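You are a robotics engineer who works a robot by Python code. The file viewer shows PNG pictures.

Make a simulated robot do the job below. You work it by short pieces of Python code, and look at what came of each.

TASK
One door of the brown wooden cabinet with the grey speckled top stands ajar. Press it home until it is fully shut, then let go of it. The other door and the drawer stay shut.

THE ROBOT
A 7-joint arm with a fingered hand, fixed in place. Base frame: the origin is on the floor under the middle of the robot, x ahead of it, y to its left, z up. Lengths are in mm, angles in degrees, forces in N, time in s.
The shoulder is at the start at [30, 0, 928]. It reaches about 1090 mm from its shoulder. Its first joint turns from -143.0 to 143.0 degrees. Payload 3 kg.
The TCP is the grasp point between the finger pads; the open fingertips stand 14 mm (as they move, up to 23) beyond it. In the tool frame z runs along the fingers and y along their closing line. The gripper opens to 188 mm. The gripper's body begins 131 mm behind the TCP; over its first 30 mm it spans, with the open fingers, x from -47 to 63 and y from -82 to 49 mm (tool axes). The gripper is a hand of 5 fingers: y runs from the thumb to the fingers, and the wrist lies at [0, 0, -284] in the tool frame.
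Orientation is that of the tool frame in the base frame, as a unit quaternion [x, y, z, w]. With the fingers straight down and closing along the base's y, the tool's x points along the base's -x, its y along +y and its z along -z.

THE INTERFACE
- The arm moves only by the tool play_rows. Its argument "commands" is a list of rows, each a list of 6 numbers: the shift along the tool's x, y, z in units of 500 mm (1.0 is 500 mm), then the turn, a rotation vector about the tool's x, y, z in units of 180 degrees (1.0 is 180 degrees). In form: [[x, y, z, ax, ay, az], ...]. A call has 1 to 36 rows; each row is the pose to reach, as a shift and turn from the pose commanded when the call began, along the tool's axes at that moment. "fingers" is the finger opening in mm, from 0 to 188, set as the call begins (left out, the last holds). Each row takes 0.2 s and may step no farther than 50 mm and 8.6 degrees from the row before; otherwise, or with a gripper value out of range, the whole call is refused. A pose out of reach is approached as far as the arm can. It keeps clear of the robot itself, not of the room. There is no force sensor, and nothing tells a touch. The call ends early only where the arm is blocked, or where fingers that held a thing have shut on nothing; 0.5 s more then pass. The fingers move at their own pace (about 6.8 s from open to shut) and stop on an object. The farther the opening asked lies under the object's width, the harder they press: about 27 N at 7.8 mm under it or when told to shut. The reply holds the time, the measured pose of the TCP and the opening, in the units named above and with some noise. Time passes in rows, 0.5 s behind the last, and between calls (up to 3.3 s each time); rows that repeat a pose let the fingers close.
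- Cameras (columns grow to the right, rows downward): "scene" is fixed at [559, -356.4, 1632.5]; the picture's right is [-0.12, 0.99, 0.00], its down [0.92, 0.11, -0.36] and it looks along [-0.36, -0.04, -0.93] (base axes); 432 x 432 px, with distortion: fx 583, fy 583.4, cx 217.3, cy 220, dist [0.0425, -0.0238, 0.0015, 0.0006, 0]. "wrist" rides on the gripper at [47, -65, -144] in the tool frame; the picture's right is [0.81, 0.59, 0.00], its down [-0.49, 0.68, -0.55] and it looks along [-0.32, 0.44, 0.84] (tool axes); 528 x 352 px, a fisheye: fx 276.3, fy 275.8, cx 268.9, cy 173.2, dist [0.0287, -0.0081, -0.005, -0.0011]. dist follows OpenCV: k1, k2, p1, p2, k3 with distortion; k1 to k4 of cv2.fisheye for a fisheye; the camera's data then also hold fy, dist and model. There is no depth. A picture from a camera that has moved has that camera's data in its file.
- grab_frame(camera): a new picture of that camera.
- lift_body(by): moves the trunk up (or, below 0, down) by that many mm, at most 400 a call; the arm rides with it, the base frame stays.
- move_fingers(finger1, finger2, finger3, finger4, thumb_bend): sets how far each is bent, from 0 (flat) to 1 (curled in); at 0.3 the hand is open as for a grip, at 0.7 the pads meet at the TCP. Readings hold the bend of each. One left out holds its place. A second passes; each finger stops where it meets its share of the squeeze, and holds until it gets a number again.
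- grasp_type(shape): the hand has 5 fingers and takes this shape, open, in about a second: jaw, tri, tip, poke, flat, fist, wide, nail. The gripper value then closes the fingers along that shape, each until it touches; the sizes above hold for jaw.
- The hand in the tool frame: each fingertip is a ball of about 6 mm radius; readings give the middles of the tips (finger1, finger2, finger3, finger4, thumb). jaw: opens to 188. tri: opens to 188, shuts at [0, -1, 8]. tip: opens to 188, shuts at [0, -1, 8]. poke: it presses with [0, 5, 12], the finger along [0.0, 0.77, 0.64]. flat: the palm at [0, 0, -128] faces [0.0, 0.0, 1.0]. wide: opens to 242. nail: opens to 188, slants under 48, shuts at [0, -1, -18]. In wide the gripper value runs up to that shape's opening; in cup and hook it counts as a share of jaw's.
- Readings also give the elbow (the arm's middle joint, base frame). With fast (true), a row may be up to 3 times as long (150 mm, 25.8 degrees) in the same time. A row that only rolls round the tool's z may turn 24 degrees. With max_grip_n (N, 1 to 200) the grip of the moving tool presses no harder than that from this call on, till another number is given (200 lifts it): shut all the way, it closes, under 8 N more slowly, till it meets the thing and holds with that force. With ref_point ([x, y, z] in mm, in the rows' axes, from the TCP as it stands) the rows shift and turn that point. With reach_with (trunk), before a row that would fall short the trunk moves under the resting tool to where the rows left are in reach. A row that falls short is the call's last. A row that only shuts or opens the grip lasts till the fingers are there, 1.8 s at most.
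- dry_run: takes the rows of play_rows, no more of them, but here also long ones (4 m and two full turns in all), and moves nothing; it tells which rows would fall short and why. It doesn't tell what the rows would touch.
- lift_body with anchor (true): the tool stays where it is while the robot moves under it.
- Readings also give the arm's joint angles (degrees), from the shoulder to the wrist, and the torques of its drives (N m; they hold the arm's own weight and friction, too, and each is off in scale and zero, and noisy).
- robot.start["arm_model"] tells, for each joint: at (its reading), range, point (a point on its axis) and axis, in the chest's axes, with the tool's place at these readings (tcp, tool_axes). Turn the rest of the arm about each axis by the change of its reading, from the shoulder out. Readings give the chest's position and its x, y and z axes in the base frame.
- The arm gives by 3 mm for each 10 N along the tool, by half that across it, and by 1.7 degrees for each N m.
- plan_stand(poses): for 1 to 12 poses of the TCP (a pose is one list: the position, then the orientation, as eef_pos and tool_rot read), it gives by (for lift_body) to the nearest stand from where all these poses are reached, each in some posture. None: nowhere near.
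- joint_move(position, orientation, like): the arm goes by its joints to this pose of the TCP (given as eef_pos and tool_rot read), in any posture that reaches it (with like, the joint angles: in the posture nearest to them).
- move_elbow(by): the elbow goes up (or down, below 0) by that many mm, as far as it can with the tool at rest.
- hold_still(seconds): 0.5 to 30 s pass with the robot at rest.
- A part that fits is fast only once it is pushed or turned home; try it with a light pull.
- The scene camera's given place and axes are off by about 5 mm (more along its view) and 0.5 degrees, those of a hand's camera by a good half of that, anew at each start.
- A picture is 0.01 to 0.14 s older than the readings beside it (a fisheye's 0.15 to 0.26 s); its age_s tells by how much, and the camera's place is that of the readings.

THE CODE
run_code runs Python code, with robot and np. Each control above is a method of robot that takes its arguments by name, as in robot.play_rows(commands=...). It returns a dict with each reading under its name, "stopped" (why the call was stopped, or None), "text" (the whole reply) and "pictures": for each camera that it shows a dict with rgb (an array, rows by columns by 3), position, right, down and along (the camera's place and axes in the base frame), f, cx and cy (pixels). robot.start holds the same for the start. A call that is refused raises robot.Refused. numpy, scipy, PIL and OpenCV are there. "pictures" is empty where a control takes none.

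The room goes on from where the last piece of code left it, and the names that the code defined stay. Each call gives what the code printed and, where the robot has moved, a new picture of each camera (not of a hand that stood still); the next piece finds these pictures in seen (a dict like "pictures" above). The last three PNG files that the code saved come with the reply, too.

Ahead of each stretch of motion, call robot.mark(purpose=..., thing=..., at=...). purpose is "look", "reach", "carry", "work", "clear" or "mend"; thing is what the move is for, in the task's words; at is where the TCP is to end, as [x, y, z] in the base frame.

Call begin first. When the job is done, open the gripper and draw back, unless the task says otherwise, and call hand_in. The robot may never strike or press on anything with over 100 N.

Request:
begin()

```text
The code runs in /workdir/runs/start0.
clock: 0.0
eef_pos: [91.6, -460.2, 758.9]
tool_rot: [0.0, 1.0, 0.0, 0.001]
grip_width: 188.1
shape: jaw
bend: [0.3, 0.3, 0.3, 0.3, 0.3]
fingertips: [[95.4, -31.0, 7.6], [58.7, 81.4, 8.3], [-58.6, 81.1, 8.2], [-95.0, -30.4, 7.5], [-0.2, -100.1, 9.0]]
joint angles: [52.5, 12.8, 31.6, 20.1, 122.8, -18.8, 27.3]
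joint torques: [-0.22, -11.0, -5.3, -1.36, 0.0, -0.02, -0.04]
elbow: [21.9, -326.3, 1213.4]
trunk travel left (down, up): [-36.0, 454.0]
chest position: [-0.3, 0.4, 1012.0]
chest axes: [[1.0, 0.0, 0.0], [0.0, 1.0, 0.0], [0.0, 0.0, 1.0]]
at 0 s; pictures: scene, wrist
```

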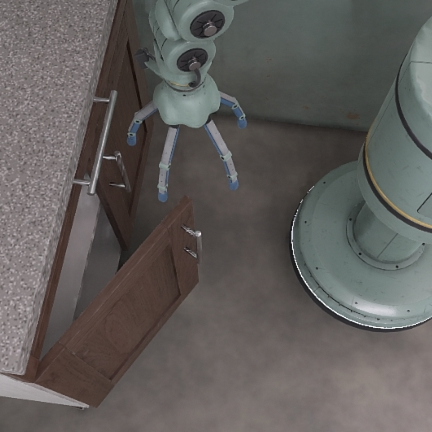

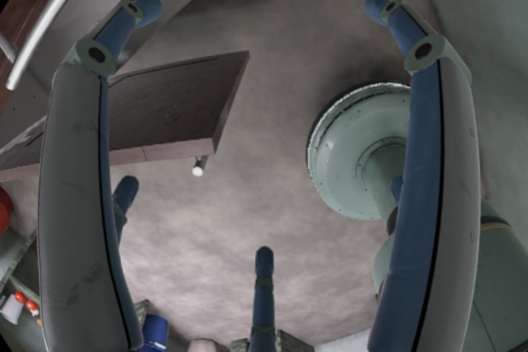

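```python
from PIL import Image
import cv2
S=robot.start
for k,v in S.items():
    if k not in('pictures','text'): print(k,v)
for k,p in S['pictures'].items():
    print(k,{a:b for a,b in p.items() if a!='rgb'})
    im=Image.fromarray(p['rgb']); im.resize((im.width*3,im.height*3),Image.BICUBIC).save(k+'0.png')
```

```text
stopped None
clock 0.0
eef_pos [91.6, -460.2, 758.9]
tool_rot [0.0, 1.0, 0.0, 0.001]
grip_width 188.1
shape jaw
bend [0.3, 0.3, 0.3, 0.3, 0.3]
fingertips [[95.4, -31.0, 7.6], [58.7, 81.4, 8.3], [-58.6, 81.1, 8.2], [-95.0, -30.4, 7.5], [-0.2, -100.1, 9.0]]
joint angles [52.5, 12.8, 31.6, 20.1, 122.8, -18.8, 27.3]
joint torques [-0.22, -11.0, -5.3, -1.36, 0.0, -0.02, -0.04]
elbow [21.9, -326.3, 1213.4]
trunk travel left (down, up) [-36.0, 454.0]
chest position [-0.3, 0.4, 1012.0]
chest axes [[1.0, 0.0, 0.0], [0.0, 1.0, 0.0], [0.0, 0.0, 1.0]]
arm_model {'at': [52.46, 12.78, 31.64, 20.11, 122.77, -18.81, 27.31], 'range': [[-141.0, 141.0], [-24.0, 37.0], [-36.0, 36.0], [-17.0, 37.0], [-164.0, 164.0], [-39.0, 39.0], [-172.0, 172.0]], 'point': [[30.0, 0.0, -85.0], [54.1, -31.4, 113.8], [71.3, -106.0, 201.8], [20.8, -324.3, 200.2], [43.9, -369.2, 166.7], [91.4, -461.1, 30.1], [91.3, -461.1, -29.9]], 'axis': [[0.0, 0.0, -1.0], [2.3789, 1.8278, 0.0], [0.9556, -1.2437, -1.241], [2.7768, -0.6624, 2.8019], [0.3818, -0.7403, -0.5534], [-2.6665, -1.3747, -0.0004], [-0.0001, 0.0005, -1.0]], 'slides': [False, False, False, False, False, False, False], 'tcp': [91.3, -461.0, -253.8], 'tool_axes': [[-1.0, 0.0006, 0.0001], [0.0006, 1.0, 0.0005], [-0.0001, 0.0005, -1.0]]}
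scene {'position': array([ 559. , -356.4, 1632.5]), 'right': array([-0.1212,  0.9926,  0.    ]), 'down': array([ 0.9247,  0.1129, -0.3635]), 'along': array([-0.3608, -0.0441, -0.9316]), 'f': 583.0, 'cx': 217.3, 'cy': 220.0, 'fy': 583.4, 'dist': array([ 0.0425, -0.0238,  0.0015,  0.0006,  0.    ]), 'model': 'radial', 'age_s': 0.087}
wrist {'position': array([  43.7, -525.3,  901.5]), 'right': array([-8.086e-01,  5.883e-01,  3.000e-04]), 'down': array([0.4935, 0.6782, 0.5446]), 'along': array([ 0.3202,  0.4406, -0.8387]), 'f': 276.3, 'cx': 268.9, 'cy': 173.2, 'fy': 275.8, 'dist': array([ 0.0287, -0.0081, -0.005 , -0.0011]), 'model': 'fisheye', 'age_s': 0.216}
at 0 s; pictures: scene0.png, wrist0.png
```

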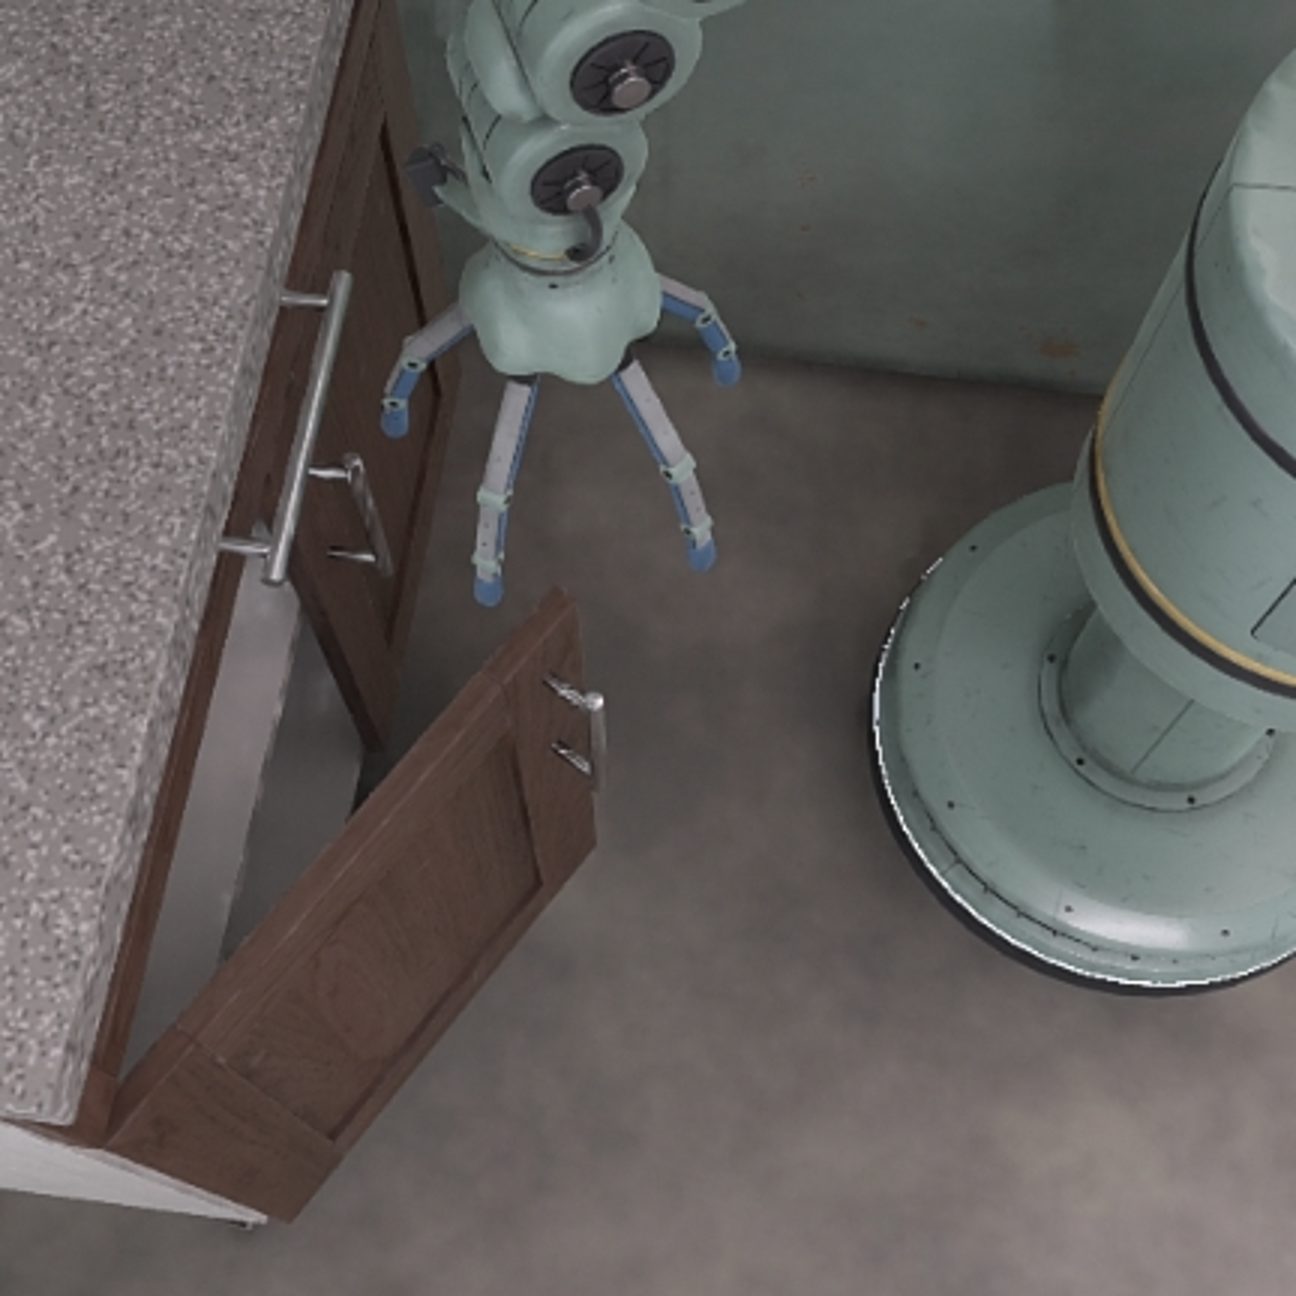

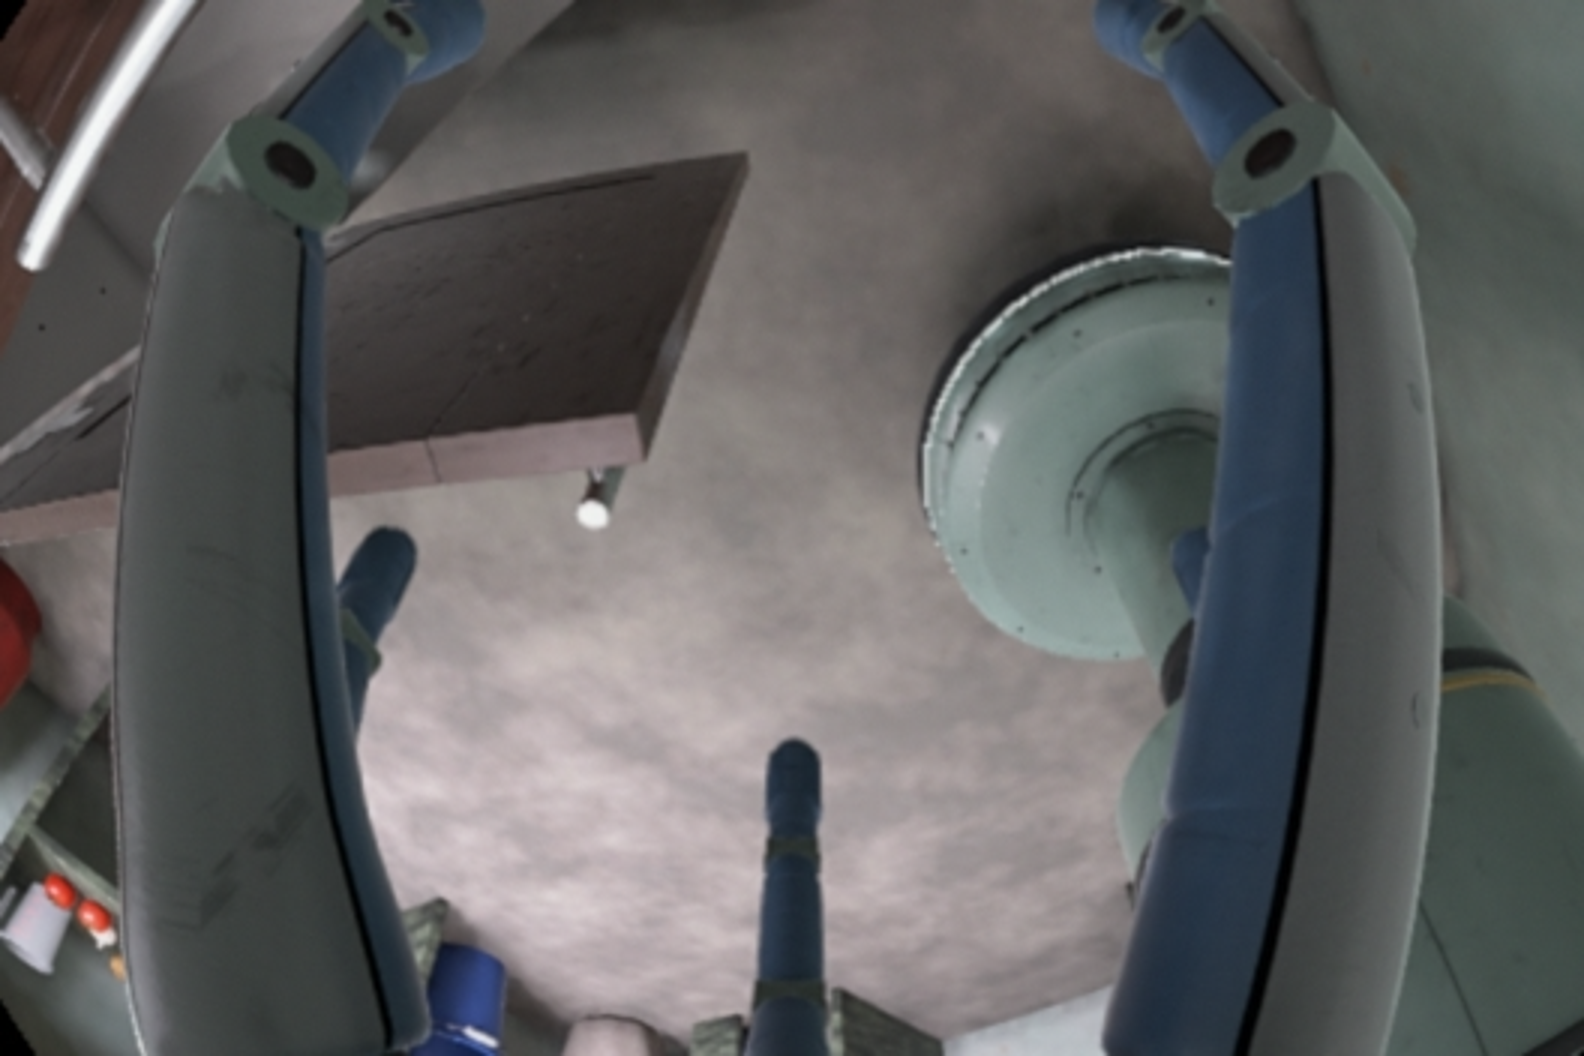

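```python
def K(p): return np.array([[p['f'],0,p['cx']],[0,p['fy'],p['cy']],[0,0,1.]])
def Rc(p): return np.array([p['right'],p['down'],p['along']]).T
def ray(p,uv):
    a=np.array(uv,float).reshape(1,1,2)
    n=(cv2.fisheye.undistortPoints(a,K(p),np.array(p['dist'])) if p['model']=='fisheye' else cv2.undistortPoints(a,K(p),np.array(p['dist']))).ravel()
    d=Rc(p)@np.array([n[0],n[1],1]); return np.array(p['position']),d/np.linalg.norm(d)
def proj(p,X):
    X=np.atleast_2d(np.array(X,float)); c=(X-p['position'])@Rc(p)
    f=cv2.fisheye.projectPoints if p['model']=='fisheye' else cv2.projectPoints
    return f(c.reshape(-1,1,3),np.zeros(3),np.zeros(3),K(p),np.array(p['dist']))[0].reshape(-1,2)
def tri(*rs):
    A=sum(np.eye(3)-np.outer(d,d) for o,d in rs); b=sum((np.eye(3)-np.outer(d,d))@o for o,d in rs)
    X=np.linalg.solve(A,b); return X,[round(np.linalg.norm(np.cross(X-o,d)),1) for o,d in rs]
def atz(p,uv,z,ax=2):
    o,d=ray(p,uv); return o+d*(z-o[ax])/d[ax]
def u3(u,v,s=3): return ((u+.5)/s-.5,(v+.5)/s-.5)
def avg(cam,n=6):
    ps=[robot.grab_frame(camera=cam)['pictures'][cam] for i in range(n)]
    p=dict(ps[-1]); p['rgb']=np.mean([q['rgb'].astype(float) for q in ps],0); return p
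def crop(p,x0,y0,x1,y1,s,name,g=1.0):
    a=np.array(p['rgb'],float)[y0:y1,x0:x1]; a=np.clip(a*g,0,255).astype(np.uint8)
    Image.fromarray(a).resize(((x1-x0)*s,(y1-y0)*s),Image.BICUBIC).save(name)
np.set_printoptions(precision=1,suppress=True)
sc=S['pictures']['scene']; wr=S['pictures']['wrist']
for n,a,b in [('top outer',(573,597),(645,461)),('top inner',(556,585),(636,414)),('handle top',(596,700),(593,513)),('drawer handle end',(273,580),(30,262)),('bottom outer',(596,843),(749,172)),('stile outer',(500,686),(439,484))]:
    print(n,tri(ray(sc,u3(*a)),ray(wr,u3(*b))))
sc=avg('scene',3)
crop(sc,130,180,230,300,10,'a.png',1.7)
crop(sc,0,310,120,425,10,'b.png',1.7)
crop(sc,60,70,170,270,6,'c.png',1.9)
```

```text
top outer (array([ 155.7, -454.7,  679.3]), [np.float64(1.3), np.float64(1.3)])
top inner (array([ 148.3, -467. ,  676.4]), [np.float64(2.2), np.float64(2.2)])
handle top (array([ 205.6, -436.9,  641.8]), [np.float64(2.8), np.float64(2.8)])
drawer handle end (array([ 199. , -611.1,  762. ]), [np.float64(2.9), np.float64(2.9)])
bottom outer (array([ 156.8, -457.6,  135.7]), [np.float64(1.5), np.float64(1.5)])
stile outer (array([ 217. , -490. ,  680.5]), [np.float64(2.3), np.float64(2.3)])
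at 0 s; pictures: a.png, b.png, c.png
```

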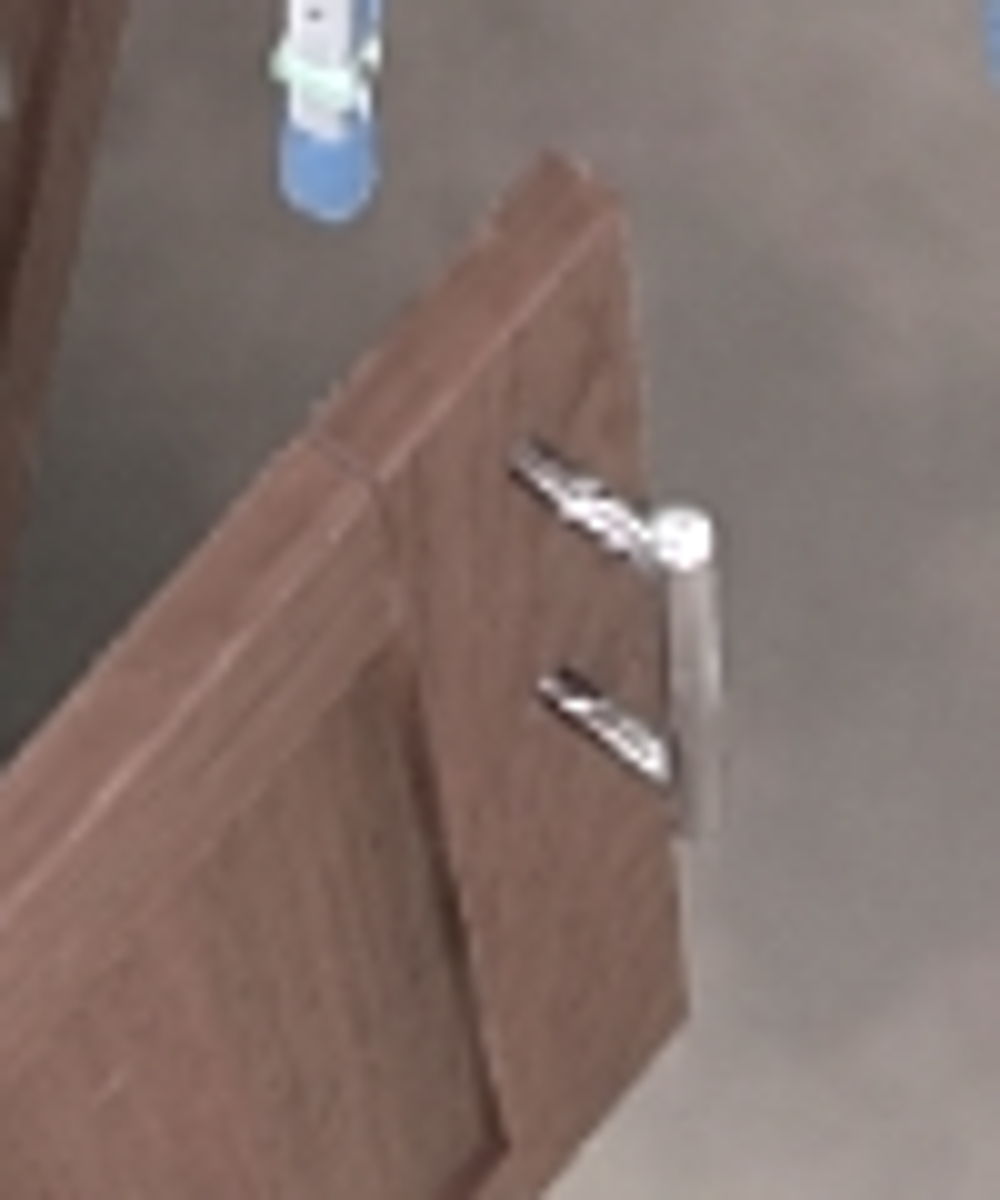

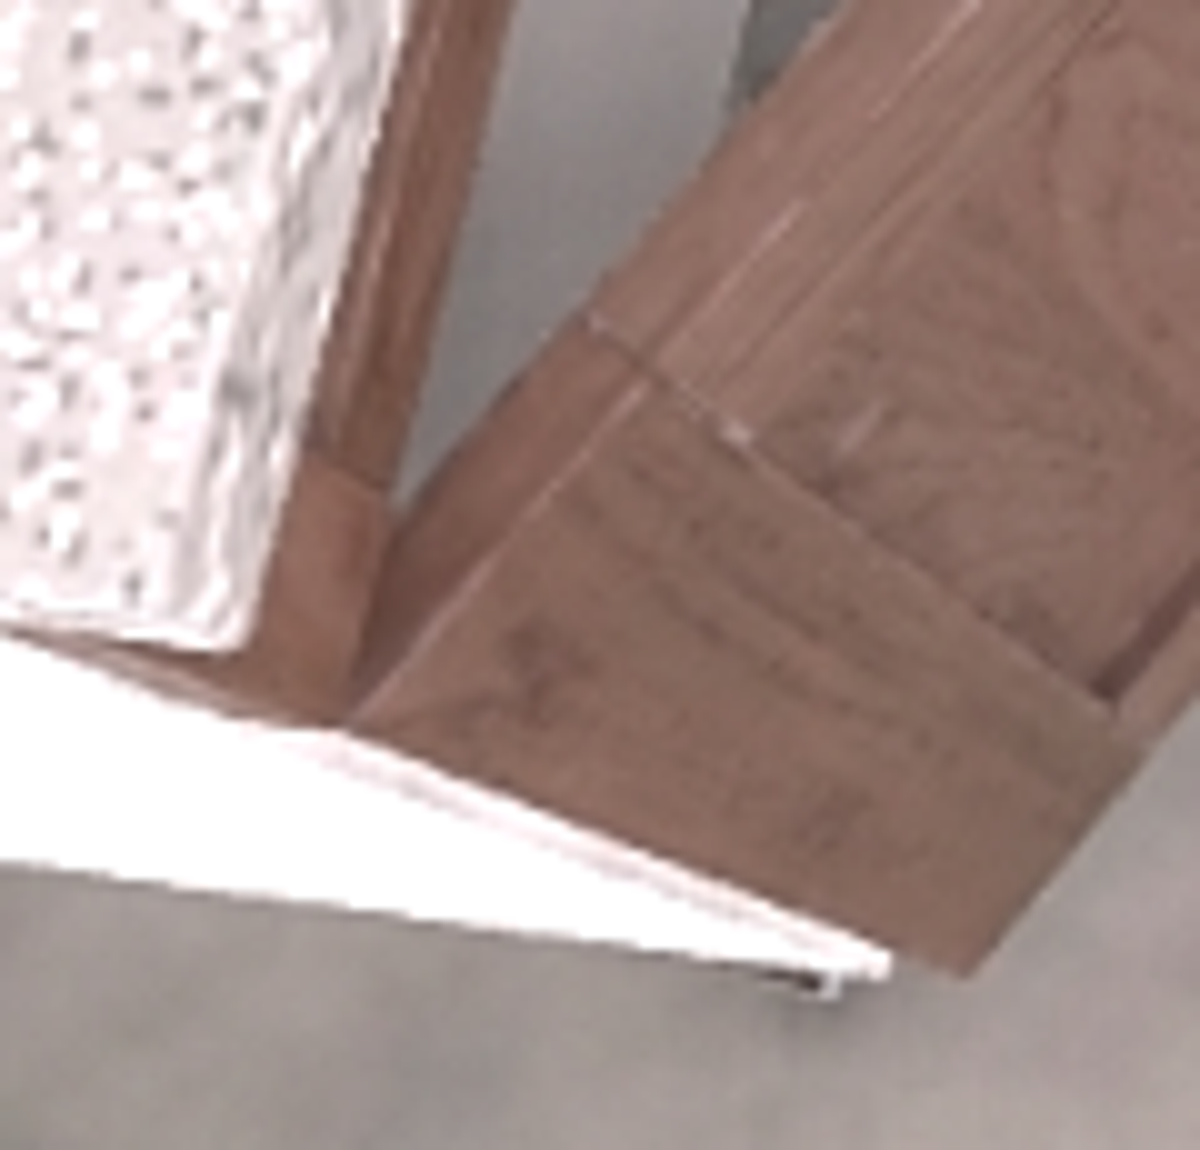

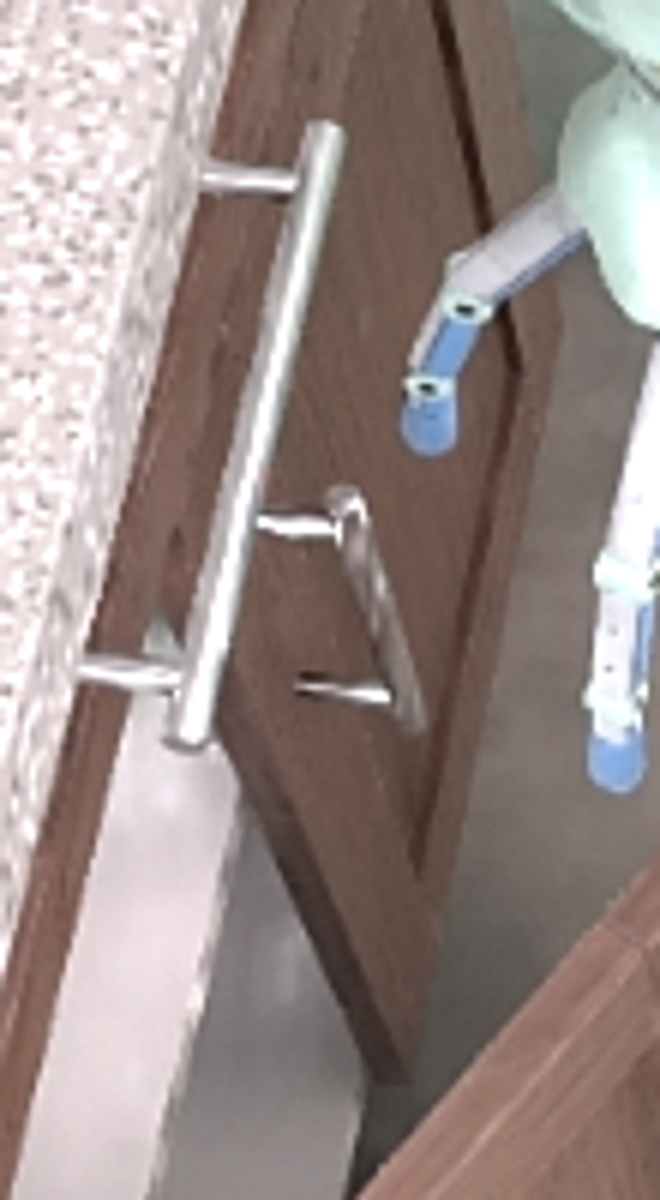

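```python
def cu(x0,y0,s,u,v): return (x0+(u+.5)/s-.5,y0+(v+.5)/s-.5)
A=lambda u,v:cu(130,180,10,u,v); B=lambda u,v:cu(0,310,10,u,v); C=lambda u,v:cu(60,70,6,u,v)
for zt,zb in[(680,135),(680,125),(680,110)]:
    print('--',zt,zb)
    for n,uv,z in [('free top',A(620,205),zt),('free top in',A(555,145),zt),('stile',A(378,482),zt),('free bot',A(690,1015),zb),('hinge top',B(345,728),zt),('stile2',B(652,372),zt),('hinge bot',B(968,980),zb),('other door bot',C(412,1083),zb),('other bot far',C(562,320),zb),('other top',C(165,612),zt),('drawer low edge',B(515,0),zt+3),('drawer low edge',C(15,1190),zt+3),('drawer low edge',C(147,630),zt+3)]:
        print(n,atz(sc,uv,z))
print('other handle top',atz(sc,C(345,500),642))
print('drawer handle',atz(sc,C(187,740),762),atz(sc,C(325,128),762))
for z in(840,860,880): print(z,'top',atz(sc,B(240,648),z),atz(sc,B(175,605),z),atz(sc,C(245,0),z))
from scipy.spatial.transform import Rotation as Rot
R0=Rot.from_quat(S['tool_rot']).as_matrix()
tips=np.array(S['fingertips'])@R0.T+S['eef_pos']
print(tips); print((proj(sc,tips)+.5)*3-.5); print((proj(wr,tips)+.5)*3-.5)
```

```text
-- 680 135
free top [ 157.9 -451.5  680. ]
free top in [ 147.8 -464.6  680. ]
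stile [ 215.  -486.2  680. ]
free bot [ 157.1 -455.6  135. ]
hinge top [ 496.5 -654.4  680. ]
stile2 [ 436.9 -618.8  680. ]
hinge bot [ 501.  -660.5  135. ]
other door bot [  94.6 -655.4  135. ]
other bot far [-302.7 -651.8  135. ]
other top [ 125.3 -646.8  680. ]
drawer low edge [ 380.9 -653.4  683. ]
drawer low edge [ 309.1 -651.1  683. ]
drawer low edge [ 133.2 -650.   683. ]
-- 680 125
free top [ 157.9 -451.5  680. ]
free top in [ 147.8 -464.6  680. ]
stile [ 215.  -486.2  680. ]
free bot [ 154.4 -456.2  125. ]
hinge top [ 496.5 -654.4  680. ]
stile2 [ 436.9 -618.8  680. ]
hinge bot [ 500.6 -662.6  125. ]
other door bot [  91.5 -657.4  125. ]
other bot far [-308.4 -653.8  125. ]
other top [ 125.3 -646.8  680. ]
drawer low edge [ 380.9 -653.4  683. ]
drawer low edge [ 309.1 -651.1  683. ]
drawer low edge [ 133.2 -650.   683. ]
-- 680 110
free top [ 157.9 -451.5  680. ]
free top in [ 147.8 -464.6  680. ]
stile [ 215.  -486.2  680. ]
free bot [ 150.4 -457.2  110. ]
hinge top [ 496.5 -654.4  680. ]
stile2 [ 436.9 -618.8  680. ]
hinge bot [ 500.  -665.6  110. ]
other door bot [  86.8 -660.4  110. ]
other bot far [-317.1 -656.7  110. ]
other top [ 125.3 -646.8  680. ]
drawer low edge [ 380.9 -653.4  683. ]
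drawer low edge [ 309.1 -651.1  683. ]
drawer low edge [ 133.2 -650.   683. ]
other handle top [  62.3 -609.7  642. ]
drawer handle [ 199.8 -608.1  762. ] [   3.2 -606.9  762. ]
840 top [ 498.7 -620.4  840. ] [ 494.3 -630.2  840. ] [  15.9 -613.2  840. ]
860 top [ 500.2 -613.7  860. ] [ 496.  -623.3  860. ] [  29.6 -606.7  860. ]
880 top [ 501.7 -607.1  880. ] [ 497.6 -616.4  880. ] [  43.3 -600.2  880. ]
[[  -3.8 -491.2  751.1]
 [  32.9 -378.8  750.5]
 [ 150.2 -379.1  750.8]
 [ 186.6 -490.6  751.6]
 [  91.8 -560.3  749.9]]
[[541.4 295. ]
 [724.7 369.8]
 [701.6 552.6]
 [492.6 589.5]
 [397.7 425.9]]
[[1135.4   60.3]
 [1197.4  568.9]
 [ 807.1  769.7]
 [ 415.1  571.7]
 [ 476.8   62.6]]
at 0 s; pictures: none, as the robot has not moved
```

```python
from scipy.spatial.transform import Slerp
from scipy.interpolate import CubicSpline
H=np.array([499.,-657.])
def door_pt(a,r,z,off=0):
    a=np.radians(a); u=np.array([-np.cos(a),np.sin(a)]); n=np.array([np.sin(a),np.cos(a)])
    return np.r_[H+r*u+off*n,z]
Rd=Rot.from_quat([0,1,0,0])
def ori(yaw,th): return Rot.from_euler('z',-yaw,degrees=True)*Rot.from_euler('x',-th,degrees=True)*Rd
def rows(p0,r0,poses):
    out=[]
    for p,r in poses:
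        out.append(list(r0.inv().apply(np.array(p)-p0)/500)+list((r0.inv()*r).as_rotvec()/np.pi))
    return [[float(v) for v in r] for r in out]
p0=np.array(S['eef_pos']); r0=Rot.from_quat(S['tool_rot'])
print(ori(30,75).as_matrix().round(2).tolist())
for th in(60,70,80,90):
  for yaw0,yaw1 in((30,0),(15,0)):
    ps=[(door_pt(31,280,645,50),ori(yaw0,th))]+[(door_pt(a,280,645,16),ori(yaw1+(yaw0-yaw1)*a/31,th)) for a in(31,20,10,0)]
    r=robot.dry_run(commands=rows(p0,r0,ps)); print(th,yaw0,r['text'])
```

```text
[[-0.87, 0.13, -0.48], [0.5, 0.22, -0.84], [-0.0, -0.97, -0.26]]
60 30 every row is in reach
fingertips at the last pose, as now bent (base frame): [[123.0, -664.0, 668.0], [159.0, -608.0, 571.0], [277.0, -608.0, 570.0], [313.0, -664.0, 667.0], [219.0, -699.0, 727.0]]
60 15 would fall short: row 5 (row 5: joint 7 at its end (1 is at the shoulder); short by 9.0 mm and 1.0 degrees; another posture of the arm reaches the last pose; with reach_with the robot looks for a place from which the rows are in reach)
fingertips at the last pose, as now bent (base frame): [[123.0, -664.0, 668.0], [159.0, -608.0, 571.0], [277.0, -608.0, 570.0], [313.0, -664.0, 667.0], [219.0, -699.0, 727.0]]
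70 30 every row is in reach
fingertips at the last pose, as now bent (base frame): [[123.0, -660.0, 671.0], [159.0, -622.0, 566.0], [277.0, -622.0, 566.0], [313.0, -660.0, 671.0], [219.0, -684.0, 736.0]]
70 15 would fall short: row 3, 4, 5 (row 3: joint 2, 3, 7 at its end (1 is at the shoulder); short by 28.0 mm and 3.0 degrees; another posture of the arm reaches the last pose; with reach_with the robot looks for a place from which the rows are in reach)
fingertips at the last pose, as now bent (base frame): [[123.0, -660.0, 671.0], [159.0, -622.0, 566.0], [277.0, -622.0, 566.0], [313.0, -660.0, 671.0], [219.0, -684.0, 736.0]]
80 30 every row is in reach
fingertips at the last pose, as now bent (base frame): [[123.0, -655.0, 674.0], [159.0, -636.0, 564.0], [277.0, -636.0, 563.0], [313.0, -655.0, 674.0], [219.0, -667.0, 742.0]]
80 15 would fall short: row 1, 2, 3, 4, 5 (row 1: joint 3, 7 at its end (1 is at the shoulder); short by 42.0 mm and 15.0 degrees; another posture of the arm reaches the last pose; with reach_with the robot looks for a place from which the rows are in reach)
fingertips at the last pose, as now bent (base frame): [[123.0, -655.0, 674.0], [159.0, -636.0, 564.0], [277.0, -636.0, 563.0], [313.0, -655.0, 674.0], [219.0, -667.0, 742.0]]
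90 30 would fall short: row 1, 2, 3, 4, 5 (row 1: joint 2 at its end (1 is at the shoulder); short by 14.0 mm and 6.0 degrees; no clear posture reaches the last pose from here; it does with the tool turned by [11.0, 0.0, -11.0] degrees about the base axes; with reach_with the robot looks for a place from which the rows are in reach)
fingertips at the last pose, as now bent (base frame): [[123.0, -650.0, 676.0], [159.0, -650.0, 564.0], [277.0, -650.0, 563.0], [313.0, -650.0, 675.0], [219.0, -650.0, 745.0]]
90 15 would fall short: row 1, 2, 3, 4, 5 (row 1: joint 3, 7 at its end (1 is at the shoulder); short by 60.0 mm and 25.0 degrees; no clear posture reaches the last pose from here; it does with the tool turned by [11.0, 0.0, -11.0] degrees about the base axes; with reach_with the robot looks for a place from which the rows are in reach)
fingertips at the last pose, as now bent (base frame): [[123.0, -650.0, 676.0], [159.0, -650.0, 564.0], [277.0, -650.0, 563.0], [313.0, -650.0, 675.0], [219.0, -650.0, 745.0]]
at 0 s; pictures: scene, wrist
```

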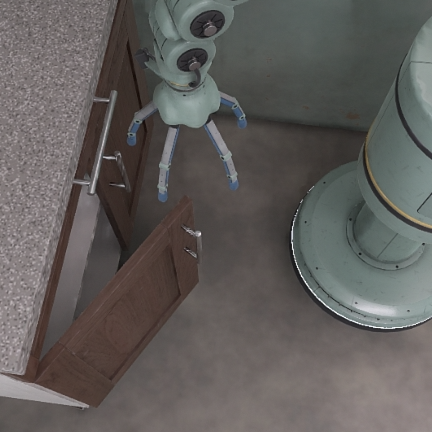

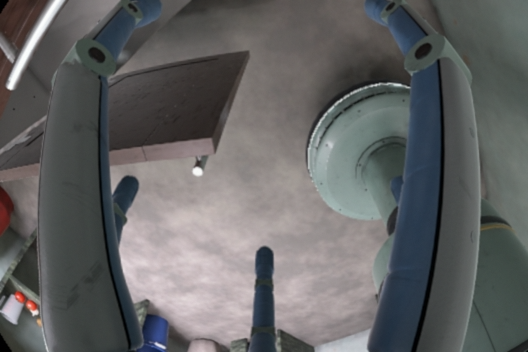

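```python
M=S['arm_model']; q0=np.array(M['at']); rng=np.array(M['range']); chest=np.array(S['chest position'])
def fk(q,ch=chest):
    R=np.eye(3); t=np.zeros(3); pts=[]; axs=[]
    for i in range(7):
        p=np.array(M['point'][i]); a=np.array(M['axis'][i])
        pts.append(R@p+t+ch); axs.append(R@a)
        Ri=Rot.from_rotvec(a*np.radians(q[i]-q0[i])).as_matrix()
        t=t+R@(p-Ri@p); R=R@Ri
    return R@np.array(M['tcp'])+t+ch, Rot.from_matrix(R@np.array(M['tool_axes']).T), np.array(pts), np.array(axs)
def jac(q,ch=chest):
    p,r,pts,axs=fk(q,ch); return np.vstack([np.cross(axs,p-pts).T,axs.T])
gain=np.linalg.norm(M['axis'],axis=1)
def ik(q,p,r):
    q=np.array(q,float)
    for it in range(60):
        pp,rr,_,_=fk(q); e=np.r_[(p-pp)/300,(r*rr.inv()).as_rotvec()]
        if np.linalg.norm(e)<1e-4: break
        J=jac(q); J[:3]/=300; J=J/gain
        dq=J.T@np.linalg.solve(J@J.T+1e-4*np.eye(6),e)/gain
        q=np.clip(q+np.degrees(dq),rng[:,0],rng[:,1])
    return q,np.linalg.norm(e)
def track(ps,n=12):
    q=q0.copy(); pa,ra=p0,r0
    for p,r in ps:
        sl=Slerp([0,1],Rot.concatenate([ra,r]))
        for s in np.linspace(0,1,n)[1:]: q,e=ik(q,pa+(p-pa)*s,sl(s))
        pa,ra=p,r; print('  ',q,round(e,3),'elbow',fk(q)[2][3],'wrist',fk(q)[2][5])
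for th,yaw0,yaw1 in((45,30,0),(45,10,-10),(55,30,0),(60,30,0),(60,30,20),(75,30,0),(75,30,20)):
    print(th,yaw0,yaw1)
    track([(door_pt(31,280,645,50),ori(yaw0,th))]+[(door_pt(a,280,645,16),ori(yaw1+(yaw0-yaw1)*a/31,th)) for a in(31,20,10,0)])
```

```text
45 30 0
   [  7.9  28.3  17.4  14.2 111.5 -17.1 129.6] 0.0 elbow [ 327.  -184.4 1037.5] wrist [ 385.1 -296.   845.7]
   [ 12.3  28.7  16.8  13.5 111.8 -16.5 125.6] 0.0 elbow [ 313.  -203.8 1032.6] wrist [ 367.6 -325.1  845.7]
   [ 11.7  28.4  23.4  14.9  90.3 -12.1 128.5] 0.0 elbow [ 281.7 -228.2 1033.9] wrist [ 307.8 -356.7  845.7]
   [ 15.2  29.3  25.5  13.9  79.8  -8.2 125.2] 0.0 elbow [ 250.1 -248.4 1022.2] wrist [ 259.7 -394.6  845.7]
   [ 28.1  30.3  20.4  12.6  74.8  -5.  121.5] 0.0 elbow [ 216.9 -278.9 1008.8] wrist [ 218.9 -440.2  845.7]
45 10 -10
   [  1.3  25.4  31.5  21.8  50.1 -15.6 159. ] 0.0 elbow [ 285.5 -210.  1063.9] wrist [ 319.5 -272.2  845.7]
   [  5.4  25.8  31.2  21.2  48.1 -14.6 157.2] 0.0 elbow [ 270.9 -226.8 1060.5] wrist [ 302.  -301.3  845.7]
   [ 13.2  25.8  34.   21.2  27.3 -13.1 158.4] 0.0 elbow [ 219.8 -261.2 1056.7] wrist [ 251.4 -345.7  845.7]
   [ 20.8  27.   32.5  19.6  12.7 -10.2 163.8] 0.0 elbow [ 188.6 -282.  1045.4] wrist [ 213.5 -392.2  845.7]
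   [ 44.5  28.   17.7  19.4   5.5  -9.3 172. ] 0.016 elbow [ 156.7 -326.6 1041.4] wrist [ 184.  -443.3  845.7]
55 30 0
   [  5.6  31.4  13.9  11.7 113.3 -20.1 133.5] 0.0 elbow [ 330.1 -151.9  992.2] wrist [ 401.  -268.4  807.8]
   [  9.6  31.8  13.9  11.1 112.1 -19.4 130.7] 0.0 elbow [ 316.8 -171.6  987.6] wrist [ 383.5 -297.6  807.8]
   [  3.7  32.   23.   13.1  90.2 -13.9 137.7] 0.0 elbow [ 291.8 -187.9  988.5] wrist [ 318.4 -326.7  807.8]
   [  2.9  34.   27.   11.6  79.   -9.3 138.6] 0.0 elbow [ 257.  -200.   968.7] wrist [ 265.1 -363.3  807.8]
   [ 12.1  36.3  24.8   8.8  72.2  -5.2 138.1] 0.0 elbow [ 215.5 -222.7  942.5] wrist [ 218.9 -408.4  807.8]
60 30 0
   [  6.4  33.3  11.2   9.7 115.  -22.2 133.2] 0.0 elbow [ 323.  -139.1  964.6] wrist [ 407.6 -256.9  786.9]
   [ 10.3  33.7  11.2   9.1 113.5 -21.4 130.6] 0.0 elbow [ 309.7 -158.4  959.7] wrist [ 390.1 -286.1  786.9]
   [  1.9  34.   21.2  11.7  93.9 -15.2 139.1] 0.0 elbow [ 290.4 -170.6  962.9] wrist [ 322.8 -314.2  786.9]
   [  0.1  36.4  25.4  10.3  83.4 -10.5 141.6] 0.0 elbow [ 253.4 -182.   942.3] wrist [ 267.3 -350.2  786.9]
   [ 11.9  37.   24.5  10.7  45.   -8.2 168.1] 0.002 elbow [ 210.7 -219.8  934.9] wrist [ 219.3 -395.2  787.2]
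60 30 20
   [  6.4  33.3  11.2   9.7 115.  -22.2 133.2] 0.0 elbow [ 323.  -139.1  964.6] wrist [ 407.6 -256.9  786.9]
   [ 10.3  33.7  11.2   9.1 113.5 -21.4 130.6] 0.0 elbow [ 309.7 -158.4  959.7] wrist [ 390.1 -286.1  786.9]
   [ 13.6  34.   13.2   9.2 107.1 -18.7 129.3] 0.0 elbow [ 289.1 -184.1  956.2] wrist [ 350.8 -326.   786.9]
   [ 24.3  34.8  10.    7.2 105.6 -17.5 122.4] 0.0 elbow [ 259.  -211.1  942.9] wrist [ 323.  -366.6  786.9]
   [ 46.7  37.   -0.2  -3.4 120.5 -19.7  87.7] 0.12 elbow [ 202.9 -227.7  911. ] wrist [ 317.8 -417.9  854.1]
75 30 0
   [ 38.4  37.  -11.9  -6.3  91.7 -34.2 112.4] 1.286 elbow [ 269.6 -130.8  916.8] wrist [ 466.1 -248.6  928.7]
   [ 14.3  37.    5.    3.1 109.8 -27.3 128.3] 0.566 elbow [ 286.8 -132.8  912. ] wrist [ 423.4 -260.   778.6]
   [ 29.9  37.    0.7   6.4  90.8 -23.5 139.5] 0.154 elbow [ 258.  -173.7  911. ] wrist [ 357.8 -302.2  749.3]
   [ 40.4  36.7   0.4  11.8  66.  -21.4 158.9] 0.0 elbow [ 226.6 -212.7  914.8] wrist [ 272.  -322.3  718.4]
   [ 50.2  37.    1.4  11.2  43.9 -18.9 164.4] 0.054 elbow [ 180.2 -244.7  911.1] wrist [ 224.  -372.9  725.9]
75 30 20
   [ 38.4  37.  -11.9  -6.3  91.7 -34.2 112.4] 1.286 elbow [ 269.6 -130.8  916.8] wrist [ 466.1 -248.6  928.7]
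   [ 14.3  37.    5.    3.1 109.8 -27.3 128.3] 0.566 elbow [ 286.8 -132.8  912. ] wrist [ 423.4 -260.   778.6]
   [ 42.3  37.   -7.  -11.5 108.5 -28.7  92.1] 0.103 elbow [ 246.6 -176.4  913. ] wrist [ 399.3 -330.6  987.4]
   [141.  37. -36.  37. 164.  39. -26.] 3.89 elbow [   1.3 -218.6  959. ] wrist [-73.7  -7.3 910.8]
   [  12.9   37.    16.7    6.2   83.5  -17.4 -172. ] 1.37 elbow [ 247.1 -191.7  922.5] wrist [ 307.7 -369.3  790.5]
at 0 s; pictures: none, as the robot has not moved
```

```python
for n,uv in[('base',(466,313)),('pip',(411,364)),('dip',(394,404)),('tip',(396,425))]:
    print(n,r0.inv().apply(atz(sc,u3(*uv),91.8+(7 if n in('pip','dip') else 0),0)-p0))
for n,uv in[('pip',(290,163)),('dip',(395,22)),('tip',(452,20))]:
    print('w',n,r0.inv().apply(atz(wr,u3(*uv),91.8-(7 if n in('pip','dip') else 0),0)-p0))
az=np.radians([-18,54,126,198,-90])
def hand_pts(o):
    f=o/188; ch=np.array([[40,-128],[44,-43],[25,-10],[6,8]])*(1-f)+np.array([[40,-128],[88,-55],[100,-18],[100,8]])*f
    ch[1:,1]+=8*4*f*(1-f)
    c=np.vstack([np.linspace(ch[i],ch[i+1],5) for i in range(3)])
    P=[np.c_[c[:,0]*np.cos(a),c[:,0]*np.sin(a),c[:,1]] for a in az]
    P.append(np.array([[47,-65,-144],[58,-80,-135],[58,-80,-165]]))
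    return np.vstack(P)
def seg(P,a,b):
    a=np.array(a,float);b=np.array(b,float);t=np.clip((P-a)@(b-a)/((b-a)@(b-a)),0,1);return np.linalg.norm(P-a-t[:,None]*(b-a),axis=1).min()
def box(P,lo,hi): return np.linalg.norm(np.maximum(0,np.maximum(np.array(lo)-P,P-np.array(hi))),axis=1).min()
def clear(p,r,o,a):
    P=r.apply(hand_pts(o))+p; ar=np.radians(a); u=np.array([-np.cos(ar),np.sin(ar)]); n=np.array([np.sin(ar),np.cos(ar)])
    D=np.c_[(P[:,:2]-H)@u,(P[:,:2]-H)@n,P[:,2]]
    return np.array([box(D,[0,-18,135],[400,0,680])-8,seg(D,[362,42,480],[362,42,642])-14,seg(P,[3,-608,762],[200,-608,762])-15,box(P,[-310,-1200,815],[505,-612,880])-8])
def ori2(yaw,th=55,ro=-36): return ori(yaw,th)*Rot.from_euler('z',ro,degrees=True)
pe=door_pt(31,285,645,55); re=ori2(30)
N=18; sl=Slerp([0,1],Rot.concatenate([r0,re])); c1=np.array([190,-425,770.]); c2=np.array([300,-420,740.])
appr=[]
for i in range(1,N+1):
    t=i/N; s=t*t*(3-2*t)*.7+.3*t
    p=(1-s)**3*p0+3*(1-s)**2*s*c1+3*(1-s)*s*s*c2+s**3*pe; appr.append((p,sl(s)))
    print(i,p,clear(p,sl(s),188*(1-.2*i/7.5),31),clear(p,sl(s),0,31))
push=[(door_pt(a,285,637,14),ori2(a)) for a in(31,25,20,15,10,5,0)]
for (p,r),a in zip(push,(31,25,20,15,10,5,0)): print(a,p,clear(p,r,0,a))
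print(robot.dry_run(commands=rows(p0,r0,appr+push+[(door_pt(0,285,637,-5),ori2(0))]))['text'])
```

```text
base [  -0.4  -47.8 -118.2]
pip [ -7.3 -80.3 -74.2]
dip [ -7.3 -95.7 -29. ]
tip [  -0.2 -101.     8.2]
w pip [  6.7 -87.5 -74.3]
w dip [   6.7 -104.5  -29. ]
w tip [  -0.2 -111.2   14.6]
1 [  98.4 -457.8  759.6] [ 62.4 108.3  37.6  57.1] [ 75.7 140.8  99.7  70.3]
2 [ 108.6 -454.4  760.4] [ 61.6 104.9  43.3  62.1] [ 72.  134.1 104.7  78.1]
3 [ 121.9 -450.4  761. ] [ 60.5 101.4  49.7  67.7] [ 68.7 125.8 110.8  87.8]
4 [ 137.7 -446.1  761. ] [60.2 98.6 56.3 73.6] [ 65.9 116.6 117.3  98.9]
5 [ 155.4 -441.8  760.1] [61.1 93.9 63.  79.9] [ 64.2 107.1 123.8 110.7]
6 [ 174.4 -438.1  758. ] [62.9 88.3 69.5 86.5] [ 64.6  97.9 129.7 122.5]
7 [ 193.8 -435.   754.3] [65.4 83.8 75.3 93.1] [ 65.1  89.9 134.5 133.9]
8 [ 212.8 -433.1  748.9] [67.7 80.7 81.5 99.4] [ 65.4  83.3 139.5 144.5]
9 [ 230.6 -432.3  741.7] [ 69.4  78.8  90.1 105.3] [ 65.4  78.4 145.3 149.3]
10 [ 246.5 -432.8  732.8] [ 63.9  70.3  99.5 110.7] [ 64.4  74.2 151.  153.3]
11 [ 259.8 -434.7  722.2] [ 57.   56.4 108.7 116. ] [ 62.2  70.3 156.3 156.8]
12 [ 270.3 -437.7  710.3] [ 49.   43.1 116.9 121.3] [ 59.1  66.9 161.  160.1]
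13 [ 277.7 -441.8  697.6] [ 40.   30.8 123.9 127. ] [ 55.3  63.5 164.9 163.4]
14 [ 282.3 -446.4  684.6] [ 30.3  20.4 129.8 133.1] [ 51.8  59.  167.9 167. ]
15 [ 284.4 -451.4  672. ] [ 20.8  13.6 134.6 139.5] [ 48.5  53.6 170.3 170.8]
16 [ 284.7 -456.1  660.7] [ 13.   11.5 138.6 146. ] [ 44.5  49.1 172.2 174.7]
17 [ 284.  -460.2  651.4] [  9.2  11.3 142.1 152. ] [ 40.6  46.2 173.6 178.2]
18 [ 283.  -463.1  645. ] [  7.9  12.4 144.9 156.8] [ 37.6  44.7 174.6 180.8]
31 [ 261.9 -498.2  637. ] [ -3.3  25.2 143.7 153.1]
25 [ 246.6 -523.9  637. ] [ -3.3  25.2 118.  130.3]
20 [ 236.  -546.4  637. ] [ -3.3  25.2  96.7 109.9]
15 [ 227.3 -569.7  637. ] [-3.3 25.2 77.8 88.4]
10 [ 220.8 -593.7  637. ] [-3.3 25.2 63.4 66. ]
5 [ 216.3 -618.2  637. ] [-3.3 25.2 43.7 43.4]
0 [ 214. -643.  637.] [-3.3 25.2 25.9 22.2]
every row is in reach
fingertips at the last pose, as now bent (base frame): [[155.0, -716.0, 698.0], [118.0, -652.0, 607.0], [213.0, -612.0, 550.0], [308.0, -652.0, 607.0], [272.0, -716.0, 698.0]]
at 0 s; pictures: scene, wrist
```

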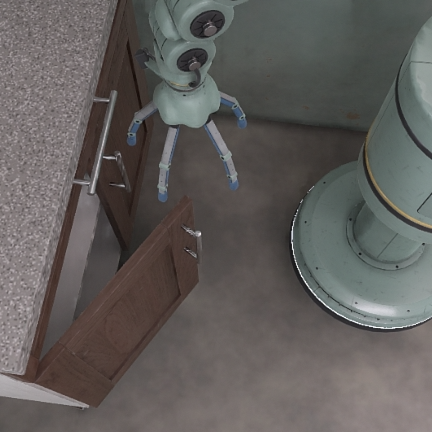

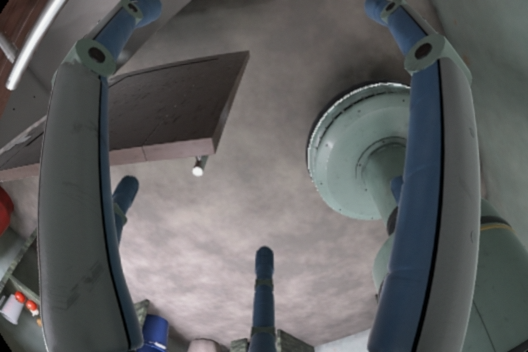

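```python
RR=278
pe=door_pt(31,RR,645,66); re=ori2(30)
N=20; c1=np.array([190,-425,770.]); c2=np.array([305,-418,735.])
appr=[]
for i in range(1,N+1):
    t=i/N; s=t*t*(3-2*t)*.7+.3*t
    p=(1-s)**3*p0+3*(1-s)**2*s*c1+3*(1-s)*s*s*c2+s**3*pe; appr.append((p,sl(s)))
print(np.min([clear(p,r,188*(1-.2*(i+1)/7.5),31) for i,(p,r) in enumerate(appr)],0))
cmd=rows(p0,r0,appr)
robot.mark(purpose='reach',thing='the ajar door of the brown wooden cabinet',at=[float(v) for v in pe])
r1=robot.play_rows(commands=cmd,fingers=0); print(r1['text'])
pc,rc=appr[-1]
```

```text
[21.3 25.3 37.3 56.8]
clock: 4.5
eef_pos: [294.8, -458.0, 643.7]
tool_rot: [-0.045, 0.887, -0.385, -0.25]
grip_width: 71.0
shape: jaw
bend: [0.55, 0.55, 0.55, 0.55, 0.54]
fingertips: [[39.2, -12.6, 7.3], [24.2, 33.2, 8.1], [-24.8, 33.0, 7.8], [-39.2, -13.6, 8.4], [0.0, -44.2, 8.3]]
joint angles: [48.9, 28.2, -18.4, 18.4, 121.4, -20.2, 120.0]
joint torques: [0.68, -13.87, -0.07, -0.33, -0.61, -0.85, -0.07]
elbow: [375.1, -182.5, 1022.9]
joints allow a turn about the tool's z of: [60.0, -290.0]
trunk travel left (down, up): [-36.0, 454.0]
chest position: [-0.3, 0.4, 1012.2]
chest axes: [[1.0, 0.0, 0.0], [0.0, 1.0, 0.0], [0.0, 0.0, 1.0]]
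at 5 s; pictures: scene, wrist
```

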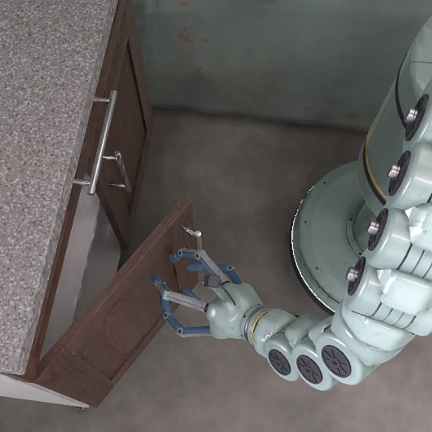

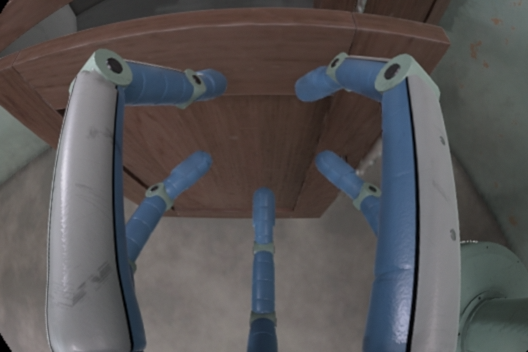

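```python
g=robot.grab_frame(camera='wrist'); print(g['text'])
w1=g['pictures']['wrist']; s1=robot.grab_frame(camera='scene')['pictures']['scene']
print({a:b for a,b in w1.items() if a!='rgb'})
crop(w1,0,0,528,352,3,'a.png',1.6); crop(s1,0,0,432,432,3,'b.png',1.4)
```

```text
taken
{'position': array([ 329.8, -397.1,  793.3]), 'right': array([-0.9,  0.5,  0. ]), 'down': array([ 0.5,  0.8, -0.4]), 'along': array([-0.2, -0.3, -0.9]), 'f': 276.3, 'cx': 268.9, 'cy': 173.2, 'fy': 275.8, 'dist': array([ 0., -0., -0., -0.]), 'model': 'fisheye', 'age_s': 0.218}
at 6 s; pictures: a.png, b.png
```

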